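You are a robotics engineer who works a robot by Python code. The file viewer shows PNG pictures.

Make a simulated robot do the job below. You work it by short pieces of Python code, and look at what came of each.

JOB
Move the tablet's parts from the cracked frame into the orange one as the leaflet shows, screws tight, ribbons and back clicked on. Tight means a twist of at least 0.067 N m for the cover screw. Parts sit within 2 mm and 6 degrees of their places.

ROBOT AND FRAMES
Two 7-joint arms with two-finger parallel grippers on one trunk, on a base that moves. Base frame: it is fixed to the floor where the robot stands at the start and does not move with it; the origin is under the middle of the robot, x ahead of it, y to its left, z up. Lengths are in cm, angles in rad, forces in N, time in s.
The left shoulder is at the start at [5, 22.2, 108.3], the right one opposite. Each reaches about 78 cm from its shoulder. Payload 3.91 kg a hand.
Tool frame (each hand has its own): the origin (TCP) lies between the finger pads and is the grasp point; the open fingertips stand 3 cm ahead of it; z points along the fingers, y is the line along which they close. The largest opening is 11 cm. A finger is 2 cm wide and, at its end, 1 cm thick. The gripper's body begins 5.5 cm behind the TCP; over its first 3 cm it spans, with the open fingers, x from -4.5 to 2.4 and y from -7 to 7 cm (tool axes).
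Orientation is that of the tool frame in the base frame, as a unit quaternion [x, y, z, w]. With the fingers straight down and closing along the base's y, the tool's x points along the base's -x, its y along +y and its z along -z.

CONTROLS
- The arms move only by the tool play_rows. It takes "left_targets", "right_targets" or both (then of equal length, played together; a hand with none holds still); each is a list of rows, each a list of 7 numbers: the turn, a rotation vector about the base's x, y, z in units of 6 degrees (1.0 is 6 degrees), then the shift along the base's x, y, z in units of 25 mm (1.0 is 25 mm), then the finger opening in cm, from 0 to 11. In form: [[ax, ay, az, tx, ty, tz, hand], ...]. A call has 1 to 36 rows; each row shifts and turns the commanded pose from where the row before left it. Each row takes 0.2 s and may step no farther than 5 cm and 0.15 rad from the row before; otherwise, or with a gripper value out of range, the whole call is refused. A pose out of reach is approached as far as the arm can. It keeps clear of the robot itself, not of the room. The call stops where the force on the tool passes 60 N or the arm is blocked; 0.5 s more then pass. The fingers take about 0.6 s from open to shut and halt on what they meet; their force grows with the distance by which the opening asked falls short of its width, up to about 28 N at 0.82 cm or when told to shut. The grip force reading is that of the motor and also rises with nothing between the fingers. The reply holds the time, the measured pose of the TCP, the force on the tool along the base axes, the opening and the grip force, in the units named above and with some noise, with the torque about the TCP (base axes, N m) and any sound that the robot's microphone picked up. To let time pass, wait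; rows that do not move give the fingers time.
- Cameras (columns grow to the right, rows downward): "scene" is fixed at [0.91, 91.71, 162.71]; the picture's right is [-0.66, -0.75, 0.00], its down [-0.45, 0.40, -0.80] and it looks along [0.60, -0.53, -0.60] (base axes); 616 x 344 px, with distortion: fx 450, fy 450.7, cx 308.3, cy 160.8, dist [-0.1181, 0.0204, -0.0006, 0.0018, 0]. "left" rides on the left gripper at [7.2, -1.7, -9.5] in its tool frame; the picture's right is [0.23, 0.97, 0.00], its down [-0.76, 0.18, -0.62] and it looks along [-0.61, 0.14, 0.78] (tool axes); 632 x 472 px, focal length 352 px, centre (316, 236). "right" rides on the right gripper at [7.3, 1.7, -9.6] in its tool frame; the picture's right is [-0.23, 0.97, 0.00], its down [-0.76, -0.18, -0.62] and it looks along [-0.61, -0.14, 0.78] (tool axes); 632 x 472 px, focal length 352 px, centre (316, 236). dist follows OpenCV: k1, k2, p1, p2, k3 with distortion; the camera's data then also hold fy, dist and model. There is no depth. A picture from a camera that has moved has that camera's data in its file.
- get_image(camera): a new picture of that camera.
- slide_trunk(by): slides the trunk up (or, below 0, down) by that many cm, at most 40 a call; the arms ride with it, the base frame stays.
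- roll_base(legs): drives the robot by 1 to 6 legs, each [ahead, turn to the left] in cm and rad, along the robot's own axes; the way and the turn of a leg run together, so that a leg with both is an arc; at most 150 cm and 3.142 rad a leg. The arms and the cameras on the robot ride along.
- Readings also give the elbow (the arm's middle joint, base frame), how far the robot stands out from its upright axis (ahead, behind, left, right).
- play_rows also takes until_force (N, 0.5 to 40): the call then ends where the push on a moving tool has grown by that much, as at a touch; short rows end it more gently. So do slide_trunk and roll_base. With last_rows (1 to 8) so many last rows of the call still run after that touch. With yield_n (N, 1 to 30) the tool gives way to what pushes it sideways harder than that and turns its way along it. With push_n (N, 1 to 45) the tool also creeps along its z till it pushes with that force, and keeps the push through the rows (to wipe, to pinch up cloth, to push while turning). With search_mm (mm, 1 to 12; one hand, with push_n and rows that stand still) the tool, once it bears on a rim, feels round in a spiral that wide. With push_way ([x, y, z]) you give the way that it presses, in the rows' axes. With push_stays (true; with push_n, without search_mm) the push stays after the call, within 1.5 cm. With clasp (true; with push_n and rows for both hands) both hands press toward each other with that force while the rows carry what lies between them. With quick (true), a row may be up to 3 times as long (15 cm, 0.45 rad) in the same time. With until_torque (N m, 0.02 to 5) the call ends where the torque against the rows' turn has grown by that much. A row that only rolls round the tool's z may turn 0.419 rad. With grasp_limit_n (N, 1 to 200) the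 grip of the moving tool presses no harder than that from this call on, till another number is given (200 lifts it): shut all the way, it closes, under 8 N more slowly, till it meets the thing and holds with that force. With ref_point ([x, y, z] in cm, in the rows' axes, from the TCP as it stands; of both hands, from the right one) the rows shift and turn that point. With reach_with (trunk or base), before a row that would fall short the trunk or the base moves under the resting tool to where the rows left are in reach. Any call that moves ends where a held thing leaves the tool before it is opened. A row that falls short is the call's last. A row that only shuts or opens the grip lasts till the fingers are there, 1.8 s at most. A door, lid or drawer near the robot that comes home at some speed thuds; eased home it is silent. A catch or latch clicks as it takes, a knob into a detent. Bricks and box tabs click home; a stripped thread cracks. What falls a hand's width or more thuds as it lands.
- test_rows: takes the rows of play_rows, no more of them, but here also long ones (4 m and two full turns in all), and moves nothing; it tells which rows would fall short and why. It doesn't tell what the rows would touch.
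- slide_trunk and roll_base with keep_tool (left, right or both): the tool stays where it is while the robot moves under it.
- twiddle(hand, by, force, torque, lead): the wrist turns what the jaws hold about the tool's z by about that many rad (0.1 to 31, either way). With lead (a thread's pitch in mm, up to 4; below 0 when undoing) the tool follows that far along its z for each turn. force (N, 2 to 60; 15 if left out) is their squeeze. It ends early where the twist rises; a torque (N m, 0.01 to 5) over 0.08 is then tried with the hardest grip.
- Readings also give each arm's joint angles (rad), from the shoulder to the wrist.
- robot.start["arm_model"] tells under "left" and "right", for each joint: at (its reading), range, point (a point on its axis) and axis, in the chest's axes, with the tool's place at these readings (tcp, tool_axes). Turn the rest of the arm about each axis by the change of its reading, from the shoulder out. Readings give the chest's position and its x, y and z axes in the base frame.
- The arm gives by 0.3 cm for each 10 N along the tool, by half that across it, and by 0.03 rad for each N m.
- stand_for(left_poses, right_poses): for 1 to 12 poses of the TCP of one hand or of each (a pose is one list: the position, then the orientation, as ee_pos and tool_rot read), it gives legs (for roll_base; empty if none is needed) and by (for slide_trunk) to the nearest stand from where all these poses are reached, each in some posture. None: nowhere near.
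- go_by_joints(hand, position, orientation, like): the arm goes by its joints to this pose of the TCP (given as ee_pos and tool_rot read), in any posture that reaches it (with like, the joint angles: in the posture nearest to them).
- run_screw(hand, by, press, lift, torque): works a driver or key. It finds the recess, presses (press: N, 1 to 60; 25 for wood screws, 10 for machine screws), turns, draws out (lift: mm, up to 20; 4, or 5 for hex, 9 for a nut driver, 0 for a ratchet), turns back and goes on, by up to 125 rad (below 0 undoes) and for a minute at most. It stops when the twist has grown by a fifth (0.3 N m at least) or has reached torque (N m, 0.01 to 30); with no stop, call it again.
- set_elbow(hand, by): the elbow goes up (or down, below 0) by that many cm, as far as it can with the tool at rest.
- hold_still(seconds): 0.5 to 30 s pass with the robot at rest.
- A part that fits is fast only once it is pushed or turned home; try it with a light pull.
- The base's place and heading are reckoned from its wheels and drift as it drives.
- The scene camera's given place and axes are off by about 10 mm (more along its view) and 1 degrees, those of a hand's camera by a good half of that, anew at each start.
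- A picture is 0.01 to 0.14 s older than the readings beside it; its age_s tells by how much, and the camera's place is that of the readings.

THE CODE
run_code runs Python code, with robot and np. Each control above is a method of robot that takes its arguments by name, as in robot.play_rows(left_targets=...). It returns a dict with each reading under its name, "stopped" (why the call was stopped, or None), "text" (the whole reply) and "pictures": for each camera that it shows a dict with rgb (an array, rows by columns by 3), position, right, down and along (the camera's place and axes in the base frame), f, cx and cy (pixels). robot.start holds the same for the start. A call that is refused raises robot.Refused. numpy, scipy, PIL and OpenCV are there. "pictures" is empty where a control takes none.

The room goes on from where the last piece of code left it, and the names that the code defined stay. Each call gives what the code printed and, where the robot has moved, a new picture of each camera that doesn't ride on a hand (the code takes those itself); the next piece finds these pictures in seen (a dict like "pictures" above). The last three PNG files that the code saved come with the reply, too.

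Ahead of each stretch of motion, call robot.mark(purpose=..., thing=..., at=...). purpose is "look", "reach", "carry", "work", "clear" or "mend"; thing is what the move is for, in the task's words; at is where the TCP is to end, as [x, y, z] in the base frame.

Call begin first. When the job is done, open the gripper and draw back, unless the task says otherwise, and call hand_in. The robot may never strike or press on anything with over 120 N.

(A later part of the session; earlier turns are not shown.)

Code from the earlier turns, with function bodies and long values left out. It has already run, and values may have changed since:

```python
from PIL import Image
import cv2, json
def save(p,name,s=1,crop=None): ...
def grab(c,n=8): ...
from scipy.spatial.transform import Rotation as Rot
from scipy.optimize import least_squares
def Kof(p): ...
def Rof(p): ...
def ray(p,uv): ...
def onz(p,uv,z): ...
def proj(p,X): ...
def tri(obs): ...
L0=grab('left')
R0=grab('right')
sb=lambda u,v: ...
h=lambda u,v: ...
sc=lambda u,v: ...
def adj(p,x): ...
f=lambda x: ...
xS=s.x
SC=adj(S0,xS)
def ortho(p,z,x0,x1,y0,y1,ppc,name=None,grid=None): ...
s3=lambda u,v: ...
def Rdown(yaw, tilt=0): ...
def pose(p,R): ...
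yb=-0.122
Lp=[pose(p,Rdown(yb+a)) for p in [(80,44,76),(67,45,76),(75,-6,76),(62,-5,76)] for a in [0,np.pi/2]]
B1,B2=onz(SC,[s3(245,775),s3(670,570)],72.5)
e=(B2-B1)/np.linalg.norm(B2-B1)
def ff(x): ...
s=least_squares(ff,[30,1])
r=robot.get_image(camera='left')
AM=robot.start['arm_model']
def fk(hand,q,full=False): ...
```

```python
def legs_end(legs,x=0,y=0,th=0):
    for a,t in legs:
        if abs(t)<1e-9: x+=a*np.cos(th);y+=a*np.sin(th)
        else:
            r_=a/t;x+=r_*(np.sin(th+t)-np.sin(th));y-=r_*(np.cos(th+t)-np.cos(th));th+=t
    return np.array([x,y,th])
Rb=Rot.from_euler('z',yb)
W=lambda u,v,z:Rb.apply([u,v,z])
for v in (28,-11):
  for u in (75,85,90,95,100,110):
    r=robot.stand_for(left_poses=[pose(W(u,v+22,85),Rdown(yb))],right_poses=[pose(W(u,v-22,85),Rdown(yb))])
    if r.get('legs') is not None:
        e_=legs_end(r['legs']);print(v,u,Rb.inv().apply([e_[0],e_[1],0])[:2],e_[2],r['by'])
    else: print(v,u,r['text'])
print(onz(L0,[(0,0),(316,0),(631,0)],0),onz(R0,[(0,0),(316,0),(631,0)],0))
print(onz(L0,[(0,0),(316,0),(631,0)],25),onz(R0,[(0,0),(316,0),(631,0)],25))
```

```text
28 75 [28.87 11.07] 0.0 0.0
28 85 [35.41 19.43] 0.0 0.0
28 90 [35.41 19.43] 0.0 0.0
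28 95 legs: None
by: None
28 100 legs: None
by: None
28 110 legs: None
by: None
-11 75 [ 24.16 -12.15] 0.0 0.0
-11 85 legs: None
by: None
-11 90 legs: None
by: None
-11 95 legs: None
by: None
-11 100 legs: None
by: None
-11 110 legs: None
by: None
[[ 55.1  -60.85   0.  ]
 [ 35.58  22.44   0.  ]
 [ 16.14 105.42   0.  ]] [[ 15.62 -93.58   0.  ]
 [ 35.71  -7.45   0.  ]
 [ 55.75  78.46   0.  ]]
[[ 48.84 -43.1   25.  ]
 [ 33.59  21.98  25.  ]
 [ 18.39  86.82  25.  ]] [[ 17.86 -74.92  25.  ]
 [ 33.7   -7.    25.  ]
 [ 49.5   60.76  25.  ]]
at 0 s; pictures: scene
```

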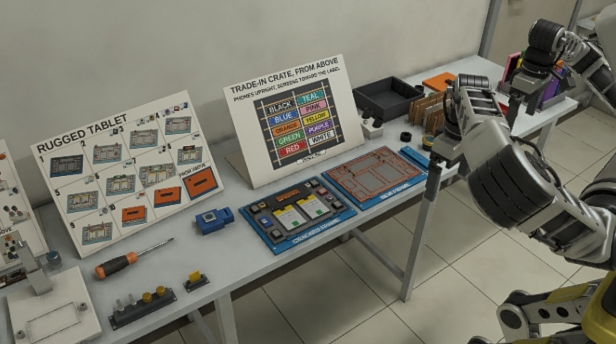

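```python
tg=W(32,26,0)
s=least_squares(lambda x:legs_end([[8,x[0]],[x[1],yb-x[0]]],-0.0,0,0)[:2]-tg[:2],[1,35]);print(s.x,s.fun)
legs=[[8,float(s.x[0])],[float(s.x[1]),float(yb-s.x[0])]]
for fr in np.linspace(0,1,6):
    e_=legs_end([legs[0],[legs[1][0]*fr,legs[1][1]*fr]]);print(Rb.inv().apply([e_[0],e_[1],0])[:2],e_[2]-yb)
```

```text
[ 1.22 36.4 ] [-0. -0.]
[5.59 5.02] 1.3424168801051386
[ 8.16 11.81] 1.0739335040841111
[12.44 17.67] 0.8054501280630832
[18.13 22.18] 0.5369667520420555
[24.81 25.03] 0.2684833760210278
[32. 26.] 1.1102230246251565e-16
at 0 s; pictures: none, as the robot has not moved
```

```python
robot.mark(purpose='reach',thing="the tablet's parts in the cracked frame",at=[71,40,104.8])
r=robot.roll_base(legs=legs);print(r['text'])
L1=grab('left');R1=grab('right');S1=adj(grab('scene'),xS)
save(L1,'left.png',2);save(R1,'right.png',2);save(S1,'scene.png',3)
```

```text
clock: 6.9
left_ee_pos: [71.52, 40.01, 104.78]
left_tool_rot: [0.055, 0.998, 0.0, 0.001]
left_wrist_force: [-0.2, 0.0, 0.0]
left_torque: [-0.02, -0.02, -0.02]
left_opening: 11.0
left_grasp_force: 0.1
left_joint angles: [-0.452, 2.271, 0.815, 2.1, 2.224, -1.452, 0.923]
left_elbow: [55.34, 63.9, 126.12]
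right_ee_pos: [68.08, 11.14, 108.77]
right_tool_rot: [0.055, 0.998, 0.0, 0.0]
right_wrist_force: [-0.6, 0.2, 0.2]
right_torque: [-0.01, -0.04, -0.01]
right_opening: 10.99
right_grasp_force: 0.1
right_joint angles: [1.84, 0.452, -1.192, 1.888, -1.159, 1.946, -1.578]
right_elbow: [62.88, -14.98, 116.42]
trunk travel left (down, up): [-32.5, 15.7]
robot x, y, heading: [35.5, 21.55, -0.113]
stands out: [38.8, 29.3, 51.3, 40.0]
chest position: [35.62, 21.94, 108.3]
chest axes: [[0.9938, -0.1112, 0.0004], [0.1112, 0.9938, -0.0002], [-0.0004, 0.0003, 1.0]]
cut short: leg 2
at 7 s; pictures: scene, left.png, right.png, scene.png
```

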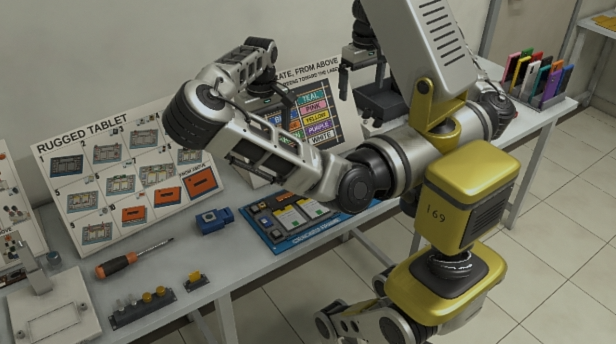

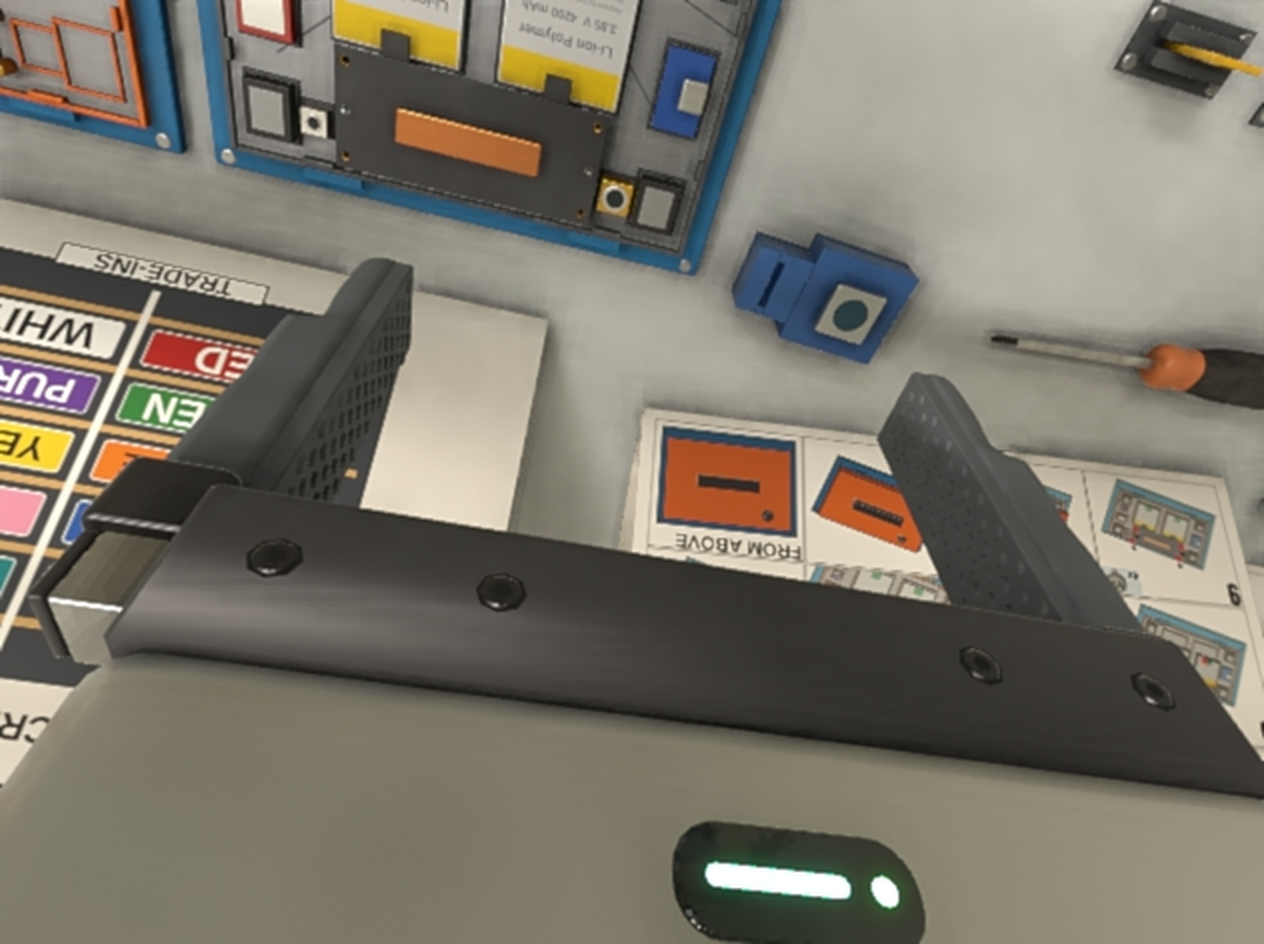

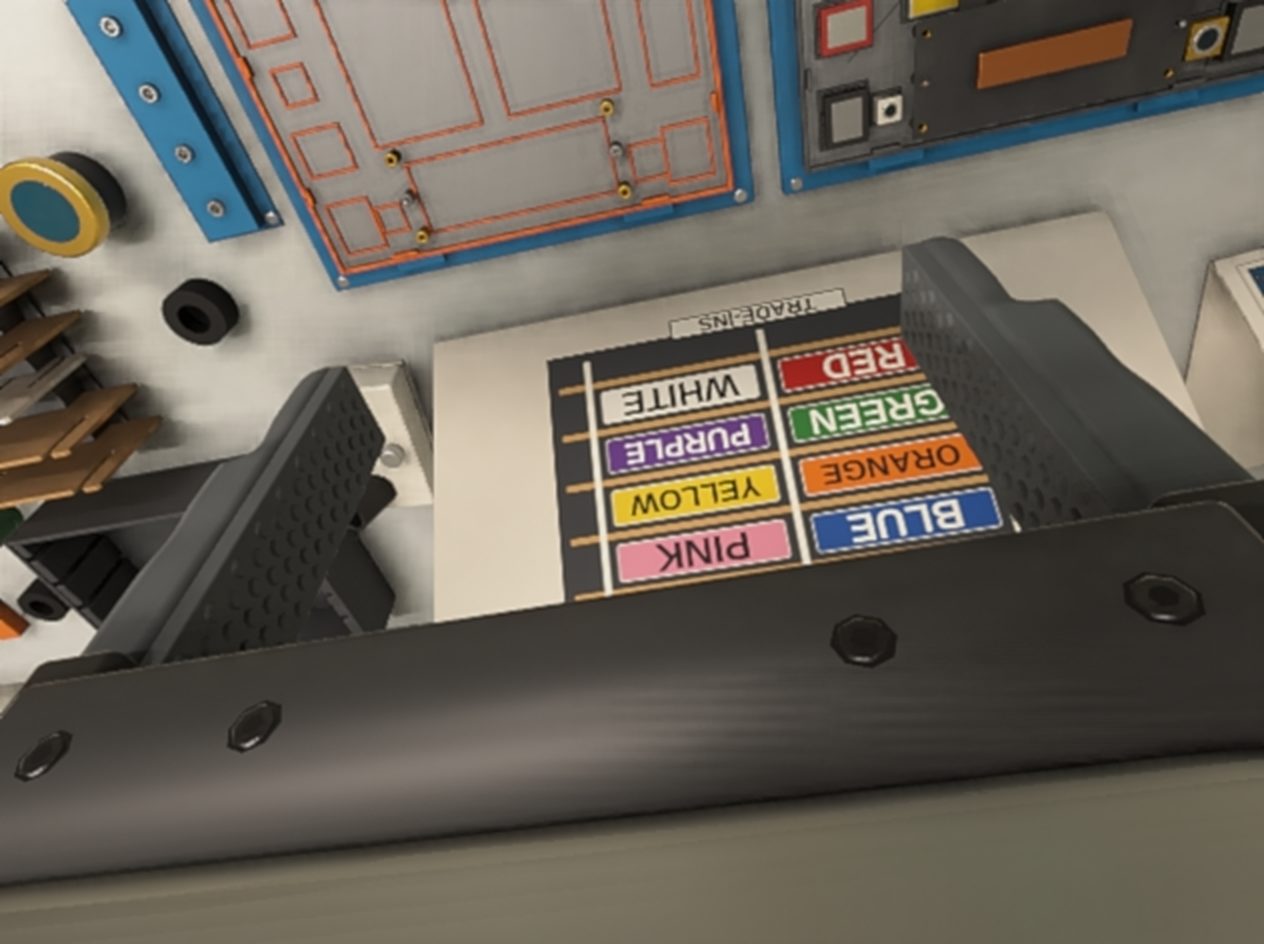

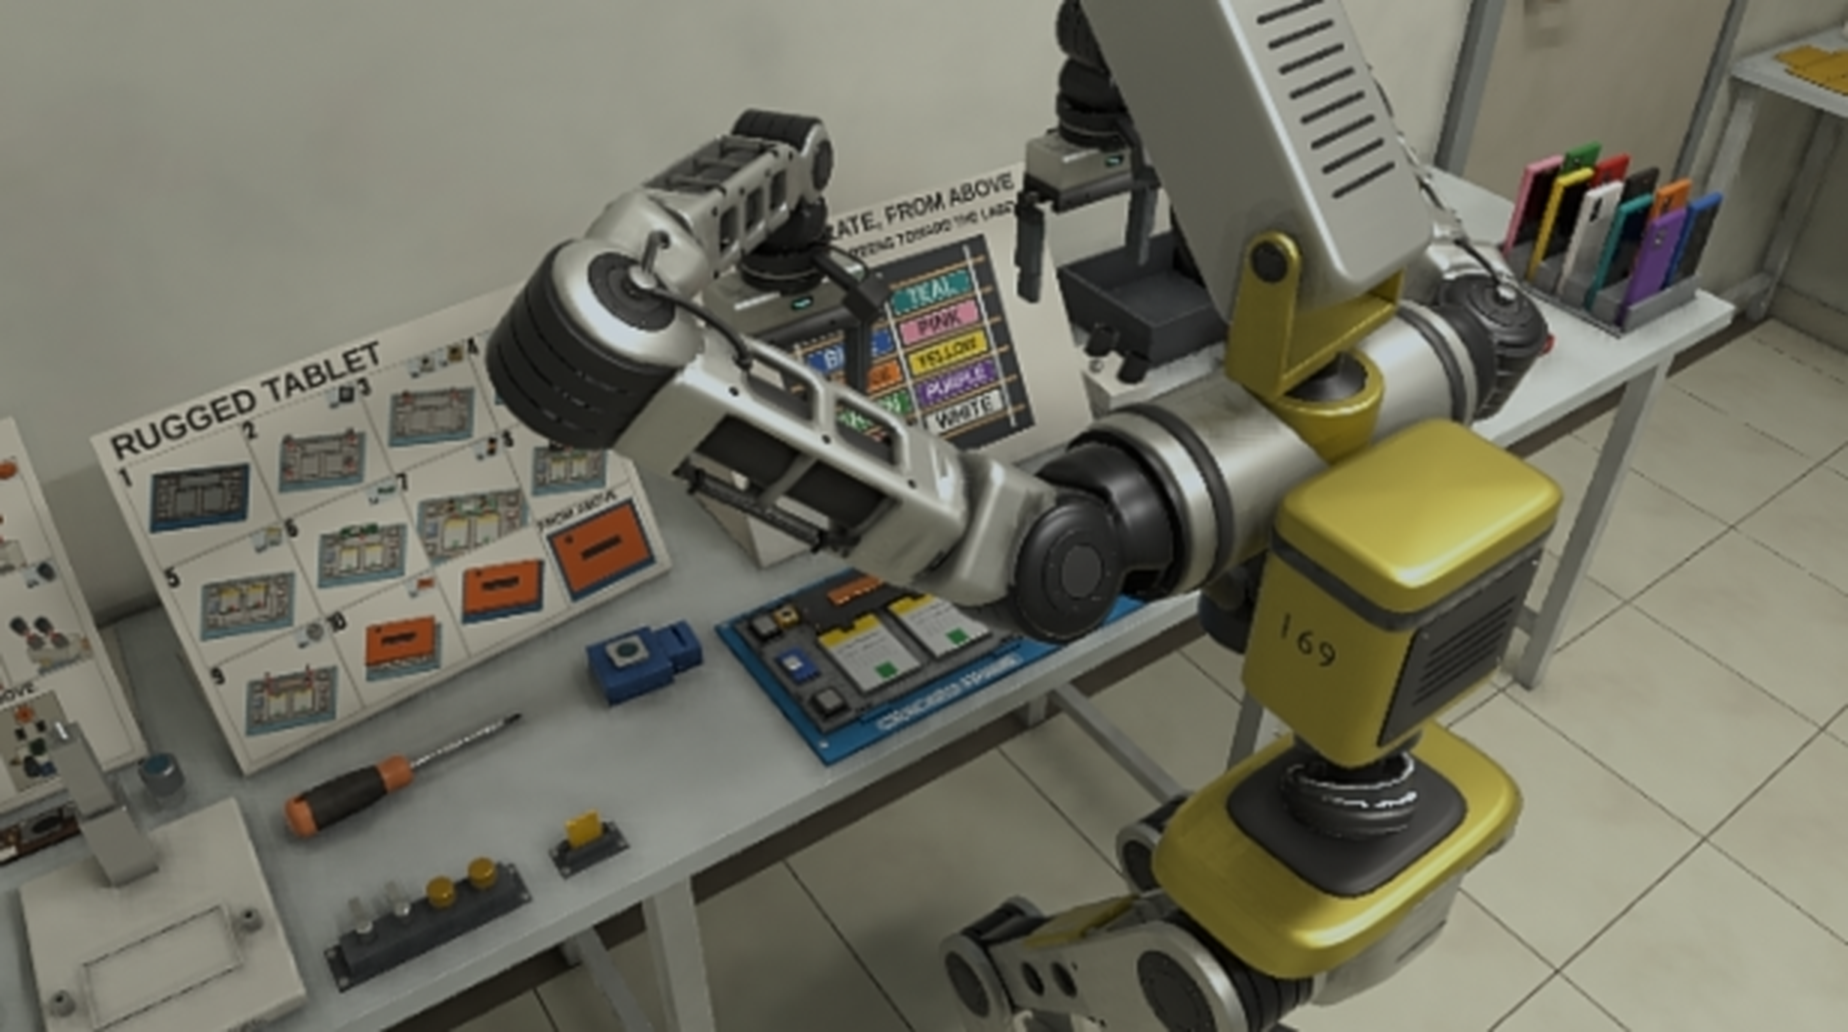

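```python
print(r['stopped'])
from scipy.spatial.transform import Slerp
ST={}
def upd(r):
    global last
    last=r
    for hd in ['left','right']:
        if hd+'_ee_pos' in r:
            ST[hd]=dict(p=np.array(r[hd+'_ee_pos'],float),R=Rot.from_quat(r[hd+'_tool_rot']),o=r[hd+'_opening'],q=np.array(r[hd+'_joint angles']))
upd(r)
CMD={hd:dict(p=ST[hd]['p'].copy(),R=ST[hd]['R'],o=11.0) for hd in ST}
def dense(start,wps,blend=3.0,n=40):
    # wps: list of (p,R,o); rounded corners
    K=[(np.array(start['p'],float),start['R'],start['o'])]
    for w in wps:
        K.append((np.array(w[0],float),w[1] if w[1] is not None else K[-1][1],w[2] if w[2] is not None else K[-1][2]))
    sl=Slerp(np.arange(len(K)),Rot.concatenate([k[1] for k in K]))
    Pk=np.array([k[0] for k in K]);Ok=np.array([k[2] for k in K])
    s=np.linspace(0,len(K)-1,n*(len(K)-1)+1)
    lin=lambda s:np.array([np.interp(s,np.arange(len(K)),Pk[:,j]) for j in range(3)]).T
    Pd=lin(s)
    for i in range(1,len(K)-1):
        bl=wps[i-1][3] if len(wps[i-1])>3 else blend
        l0=np.linalg.norm(Pk[i]-Pk[i-1]);l1=np.linalg.norm(Pk[i+1]-Pk[i])
        if min(l0,l1)<1e-6 or bl<=0: continue
        a=min(bl/l0,.5);b=min(bl/l1,.5)
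        m=(s>=i-a)&(s<=i+b)
        t=np.where(s[m]<i,.5*(s[m]-(i-a))/a,.5+.5*(s[m]-i)/b)[:,None]
        Pd[m]=(1-t)**2*lin(i-a)+2*t*(1-t)*Pk[i]+t**2*lin(i+b)
    return s,Pd,sl,Ok
def plan(hd,wps,v=3.5,w=0.12,blend=3.0,N=None,ease=2.0,start=None):
    st=start or CMD[hd]
    s,Pd,sl,Ok=dense(st,wps,blend)
    Rd=sl(s);dl=np.linalg.norm(np.diff(Pd,axis=0),axis=1);da=(Rd[1:]*Rd[:-1].inv()).magnitude()
    do=np.abs(np.diff(np.interp(s,np.arange(len(Ok)),Ok)))
    c=np.r_[0,np.cumsum(np.maximum(np.maximum(dl/v,da/w),do/3.5)+1e-9)]
    n=max(1,int(np.ceil(c[-1]+min(ease,c[-1]*1.0))))
    if N: n=N
    tt=(np.arange(n)+.5);ramp=min(ease,n/2) if ease>0 else 1e-6
    sp=np.minimum(1,np.minimum(tt,n-tt)/ramp);cc=np.r_[0,np.cumsum(sp)]/sp.sum()*c[-1]
    si=np.clip(np.interp(cc,c,s),0,s[-1])
    Pp=np.array([np.interp(si,s,Pd[:,j]) for j in range(3)]).T;Rp=sl(si);Op=np.interp(si,np.arange(len(Ok)),Ok)
    rows=np.c_[(Rp[1:]*Rp[:-1].inv()).as_rotvec()/np.radians(6),np.diff(Pp,axis=0)/2.5,Op[1:]]
    return rows,dict(p=Pp[-1],R=Rp[-1],o=float(Op[-1]))
def brief(r,hs=('left','right')):
    for hd in hs:
        e_=(ST[hd]['R']*CMD[hd]['R'].inv()).as_rotvec()
        print(hd,'p',ST[hd]['p'],'err',ST[hd]['p']-CMD[hd]['p'],'rot(deg)',np.degrees(e_),'F',r[hd+'_wrist_force'],'T',r[hd+'_torque'],'open',r[hd+'_opening'],'gf',r[hd+'_grasp_force'])
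    known=('clock','left_','right_','trunk travel','robot x','stands out','chest')
    ex=[l for l in r['text'].split('\n') if not l.startswith(known)]
    print('  t',r['clock'],'stopped:',r['stopped'],ex)
def go(left=None,right=None,test=False,quiet=False,v=3.5,w=0.12,blend=3.0,ease=2.0,hold=0,**kw):
    H={k:x for k,x in (('left',left),('right',right)) if x is not None}
    n=max(len(plan(k,x,v,w,blend,None,ease)[0]) for k,x in H.items())
    pl={k:plan(k,x,v,w,blend,n,ease) for k,x in H.items()}
    rows={k:np.vstack([pl[k][0]]+[np.r_[np.zeros(6),pl[k][1]['o']]]*hold) for k in H}
    n+=hold
    if test:
        if n>36:
            pl={k:plan(k,x,v,w,blend,36,0) for k,x in H.items()};rows={k:pl[k][0] for k in H}
        t=robot.test_rows(**{k+'_targets':rows[k].tolist() for k in H});print(n,'rows;',t['text']);return t
    nch=int(np.ceil(n/36));idx=np.array_split(np.arange(n),nch)
    for ix in idx:
        r=robot.play_rows(**{k+'_targets':rows[k][ix].round(5).tolist() for k in H},**kw);upd(r)
        if r['stopped']: break
    for k in H:
        CMD[k]=pl[k][1]
    if not quiet or r['stopped']: brief(r,H)
    if r['stopped']:
        for k in H: CMD[k]=dict(p=ST[k]['p'].copy(),R=ST[k]['R'],o=CMD[k]['o'])
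    return r
RL=Rdown(-0.06,np.radians(40))
Lw=[([89.5,67.5,99],RL,11)]
Rw=[(W(60,12,92),Rdown(yb),6)]
go(left=Lw,right=Rw,test=True);
```

```text
None
12 rows; every row is in reach
at 7 s; pictures: scene
```

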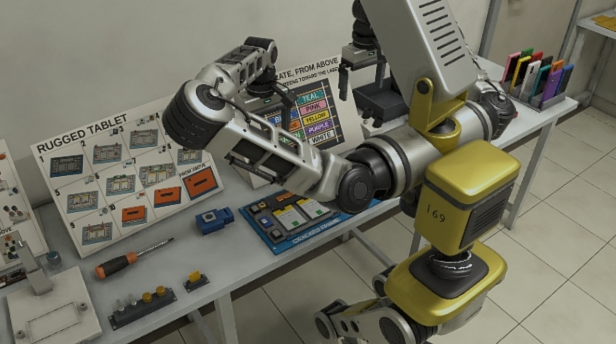

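```python
Rw=[(W(60,14,93),Rdown(yb),11)]
robot.mark(purpose='look',thing='the leaflet',at=[89.5,67.5,99])
go(left=Lw,right=Rw)
L2=grab('left');R2=grab('right')
def show(p,name,s=3,crop=(0,0,632,330)):
    im=Image.fromarray(p['rgb']).crop(crop);im=im.resize((int(im.width*s),int(im.height*s)),Image.LANCZOS).rotate(180);im.save(name)
show(L2,'left.png');show(R2,'right.png')
```

```text
left p [89.47 67.53 98.96] err [-0.03  0.03 -0.04] rot(deg) [ 0.06  0.12 -0.08] F [0.1, 0.5, -1.0] T [-0.01, -0.01, -0.04] open 11.0 gf 0.1
right p [61.13  6.63 92.8 ] err [-0.13  0.04 -0.2 ] rot(deg) [ 0.11 -0.01  0.11] F [-0.3, 0.0, -0.1] T [-0.03, 0.01, -0.01] open 10.99 gf 0.1
  t 9.7 stopped: None ["left joints allow a turn about the tool's z of: [3.142, -2.793]", "right joints allow a turn about the tool's z of: [4.538, -1.571]"]
at 10 s; pictures: scene, left.png, right.png
```

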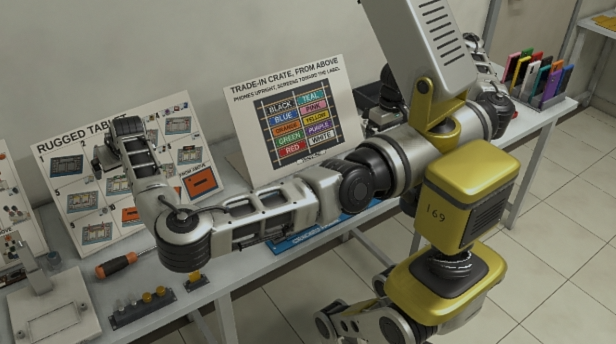

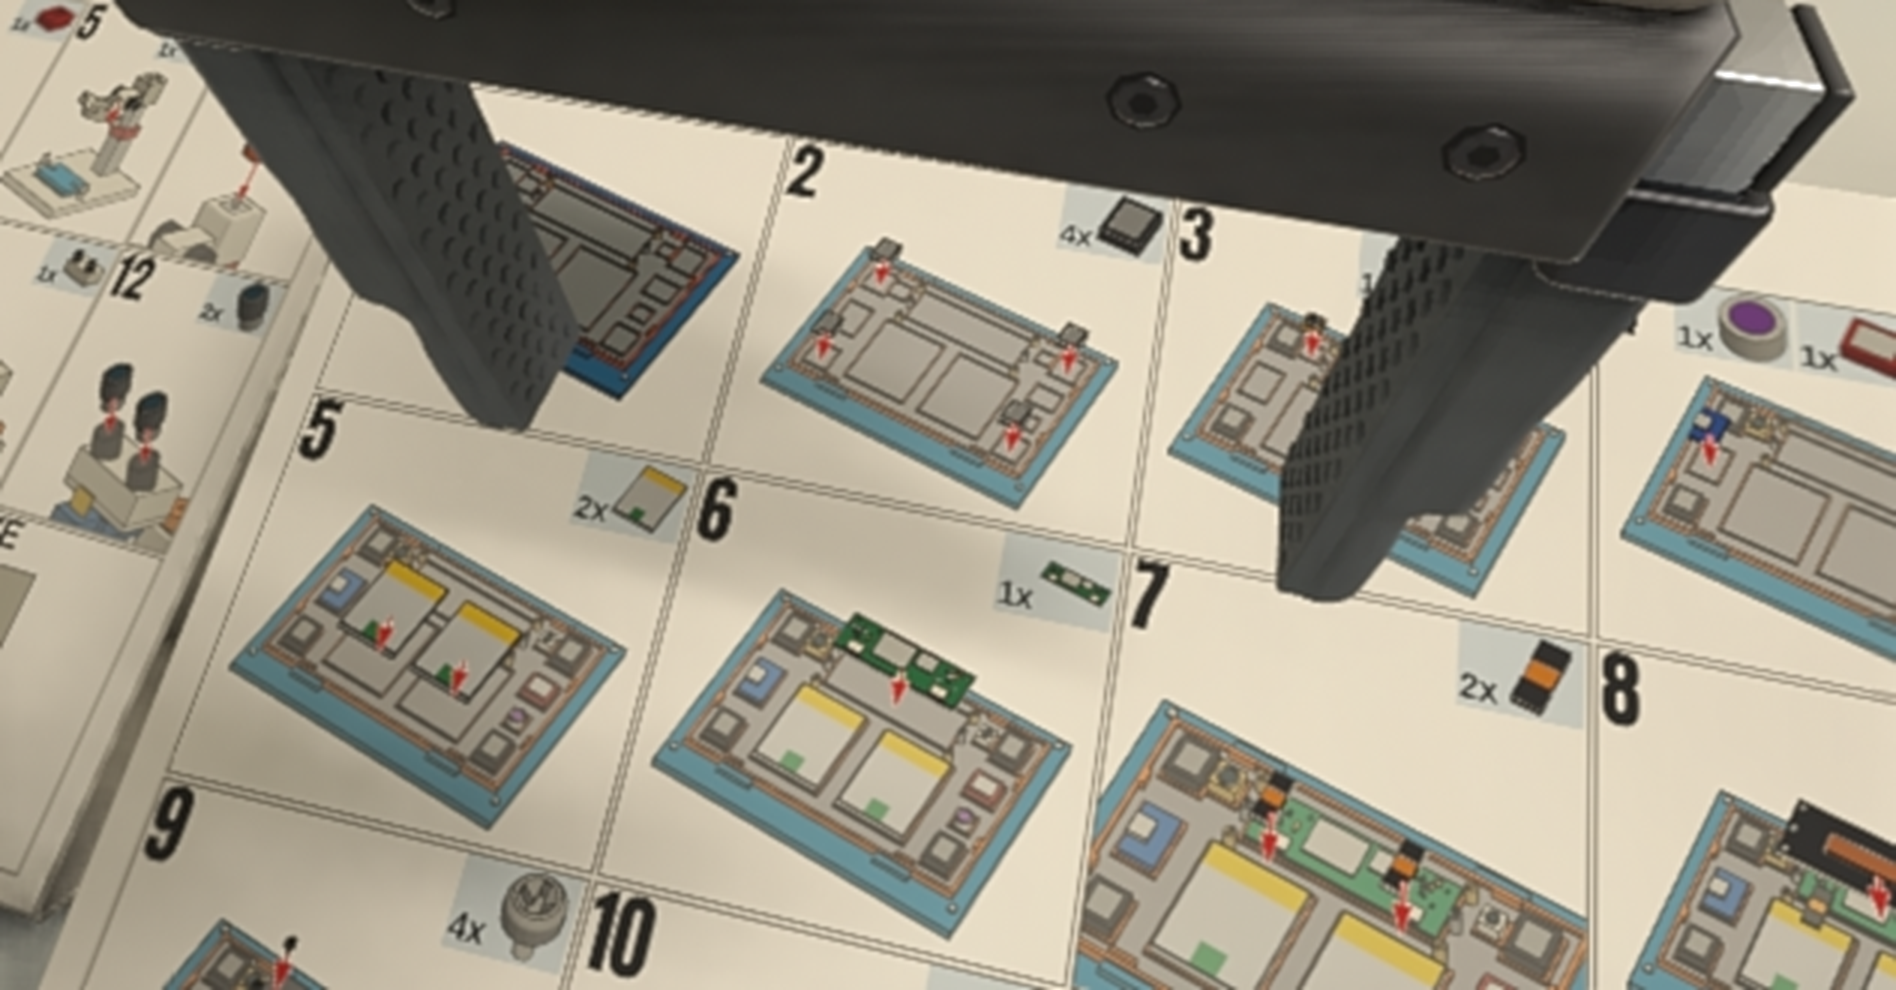

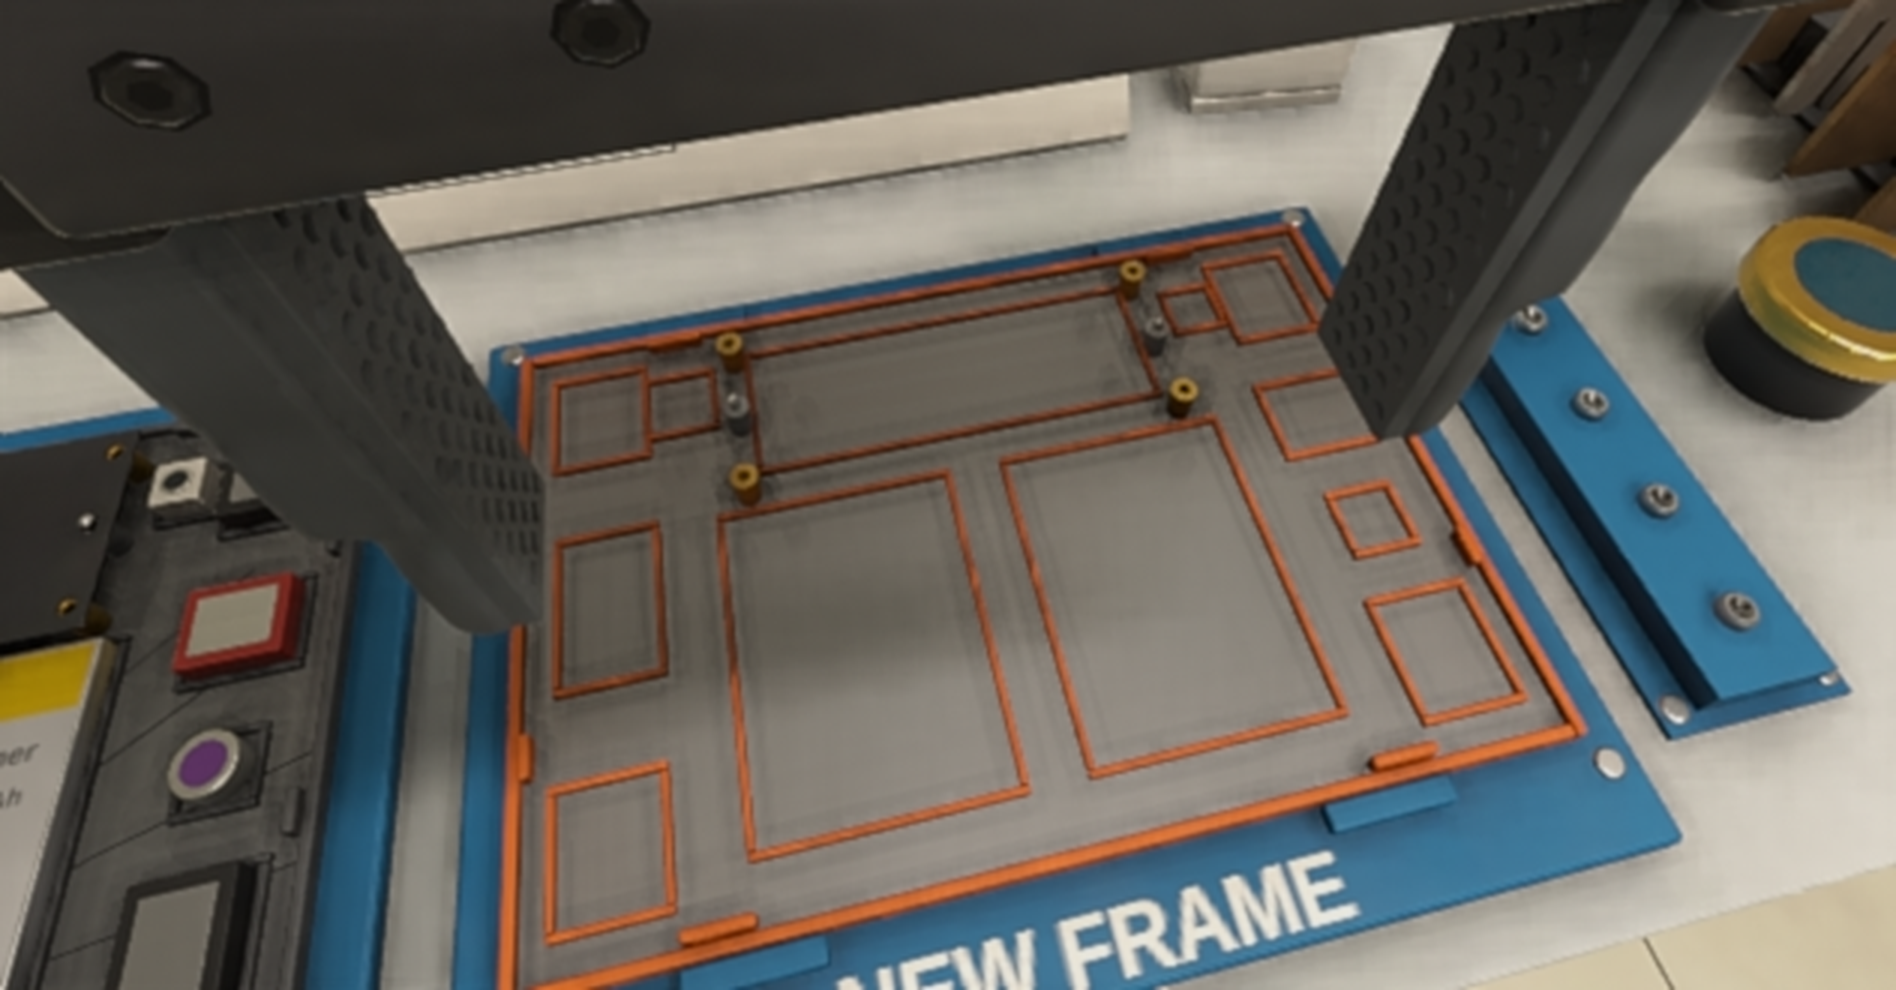

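```python
robot.mark(purpose='look',thing='the leaflet',at=[82,56,97])
go(left=[([82,56,97],Rdown(-0.12,np.radians(33)),11)])
L3=grab('left')
def plane_img(p,O,ex,ey,w,hh,ppc):
    a=np.arange(int(w*ppc))/ppc;b=np.arange(int(hh*ppc))/ppc
    A,B=np.meshgrid(a,b);X=O+A[...,None]*ex+B[...,None]*ey
    uv=proj(p,X.reshape(-1,3)).reshape(A.shape+(2,)).astype(np.float32)
    return cv2.remap(p['rgb'],uv[...,0],uv[...,1],cv2.INTER_LANCZOS4)
n_=np.cross(e,[0,0,1]);n_*=np.sign(n_[0]);up=n_*np.cos(1.09)+np.array([0,0,1])*np.sin(1.09)
Image.fromarray(plane_img(L3,B1+32*up-2*e,e,-up,48,35,40)).save('a.png')
Image.fromarray(plane_img(L2,B1+32*up-2*e,e,-up,48,30,40)).save('b.png')
```

```text
left p [82.02 56.01 97.  ] err [0.02 0.01 0.  ] rot(deg) [ 0.23 -0.18  0.01] F [-1.2, -0.9, -0.1] T [0.03, -0.01, 0.01] open 11.0 gf 0.1
  t 11.4 stopped: None ["left joints allow a turn about the tool's z of: [3.491, -2.443]"]
at 11 s; pictures: scene, a.png, b.png
```

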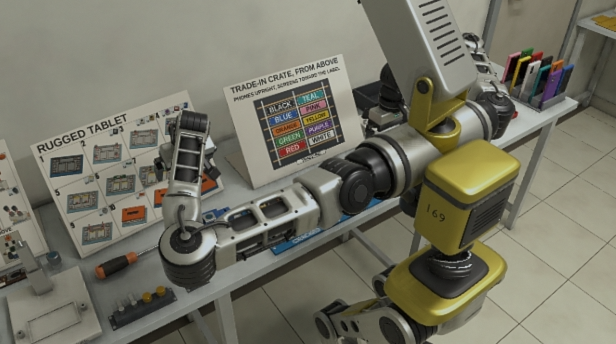

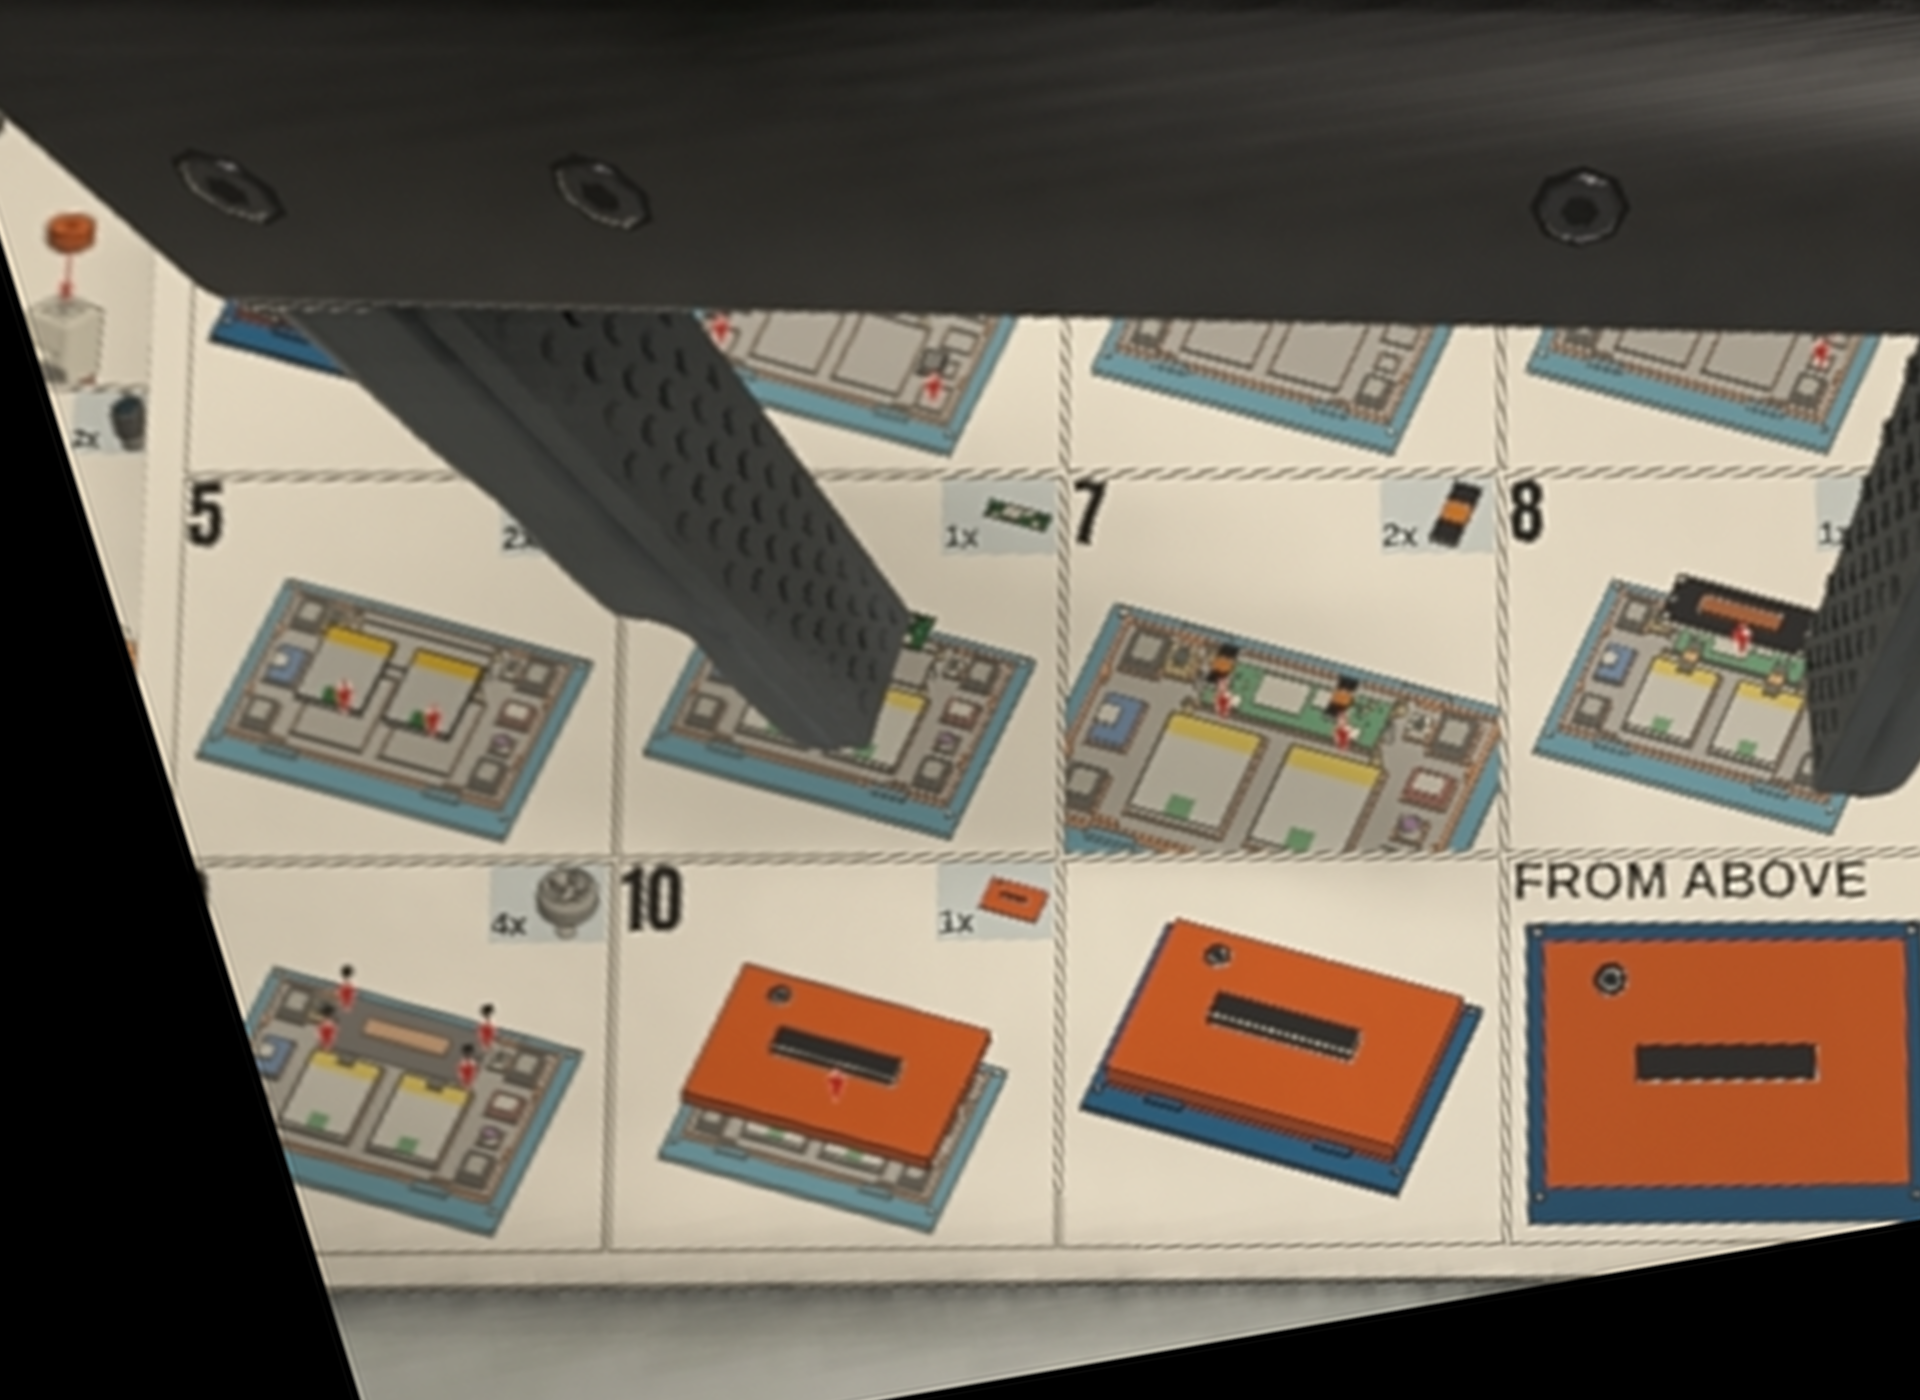

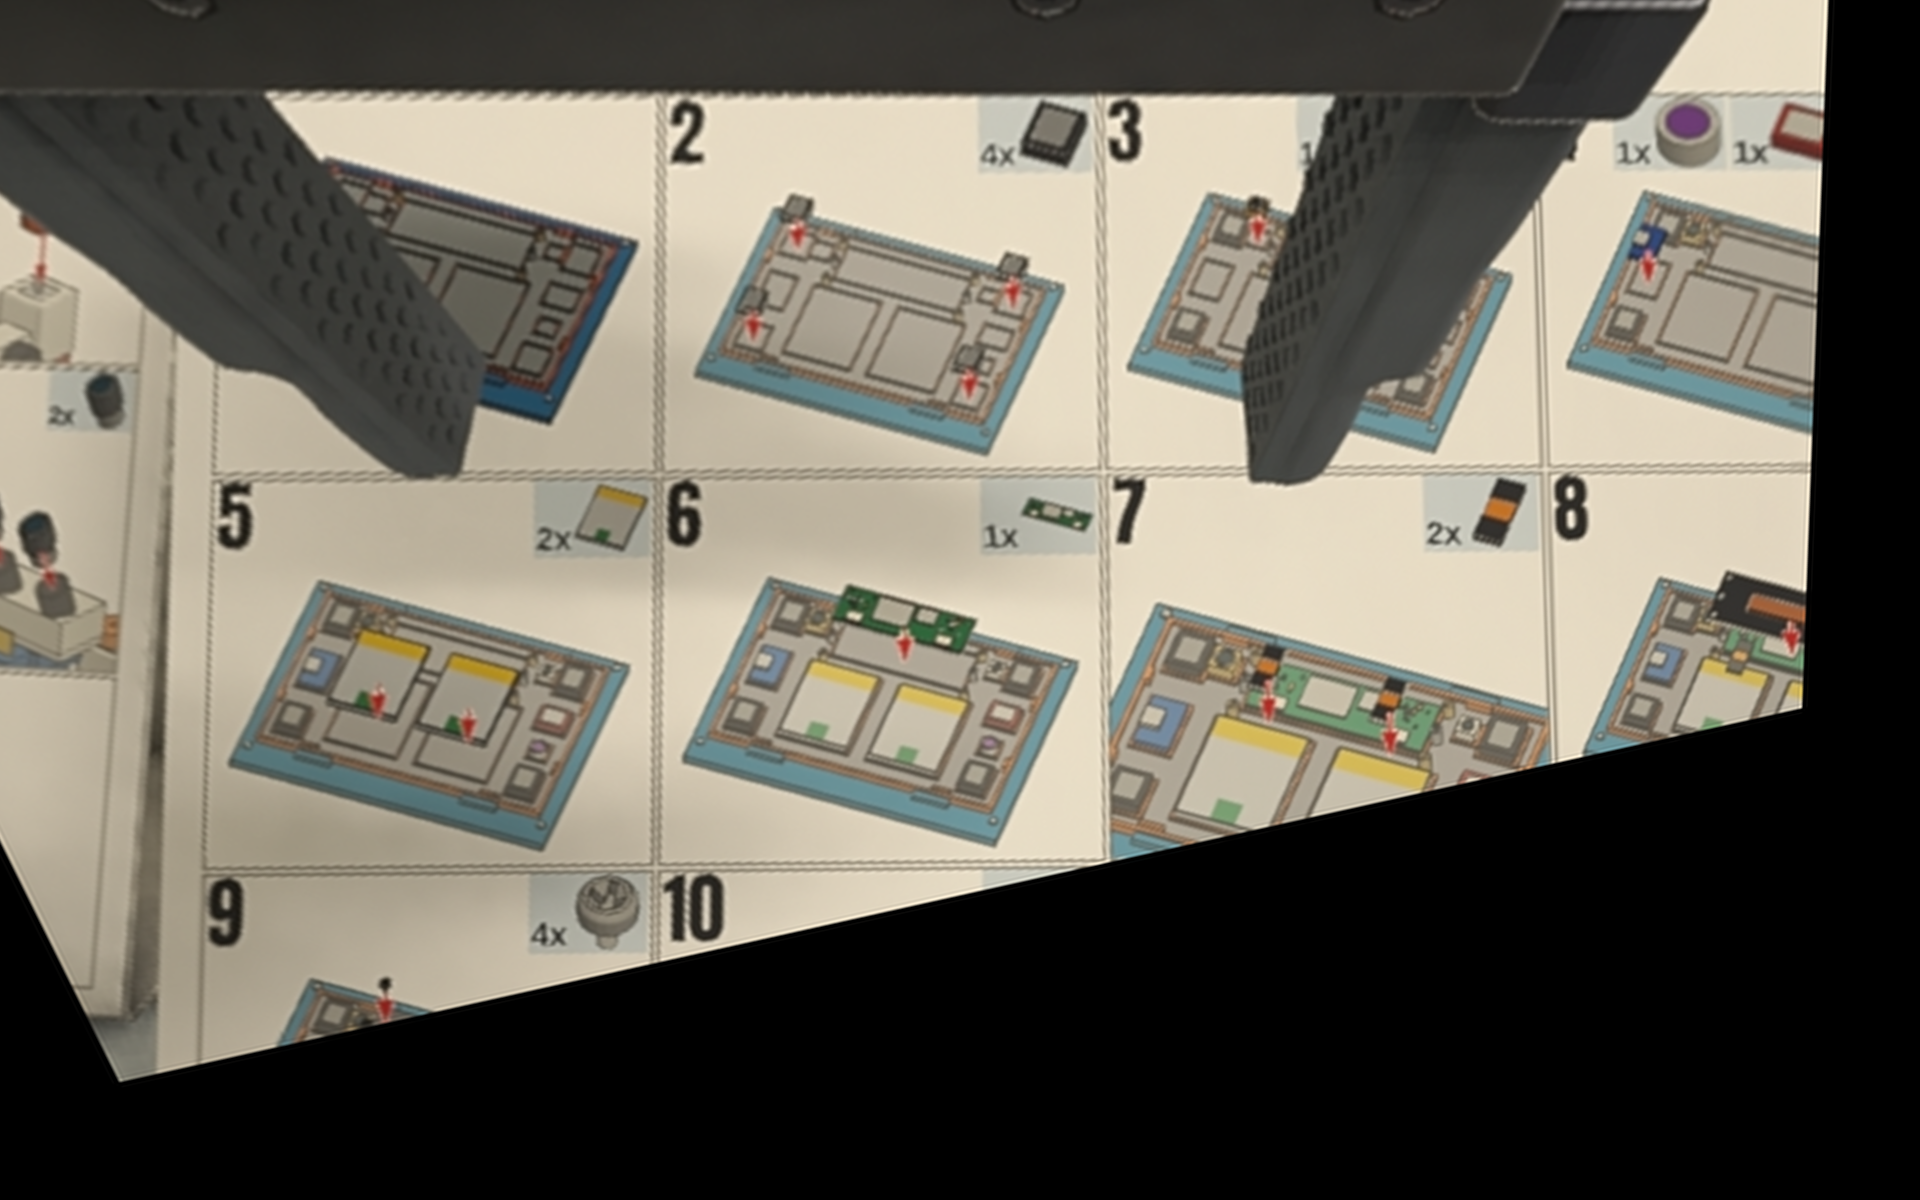

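```python
p_=W(60,44.5,92)
robot.mark(purpose='reach',thing='speaker in the cracked frame',at=p_.tolist())
go(left=[(p_,Rdown(yb),11)])
L4=grab('left',12);R2=grab('right',12)
show(L4,'left.png')
```

```text
left p [65.12 37.11 92.06] err [0.15 0.24 0.06] rot(deg) [0.13 0.22 0.22] F [1.3, 0.2, -0.6] T [0.0, 0.01, 0.0] open 11.0 gf 0.1
  t 13.9 stopped: None ["left joints allow a turn about the tool's z of: [4.363, -1.745]"]
at 14 s; pictures: scene, left.png
```

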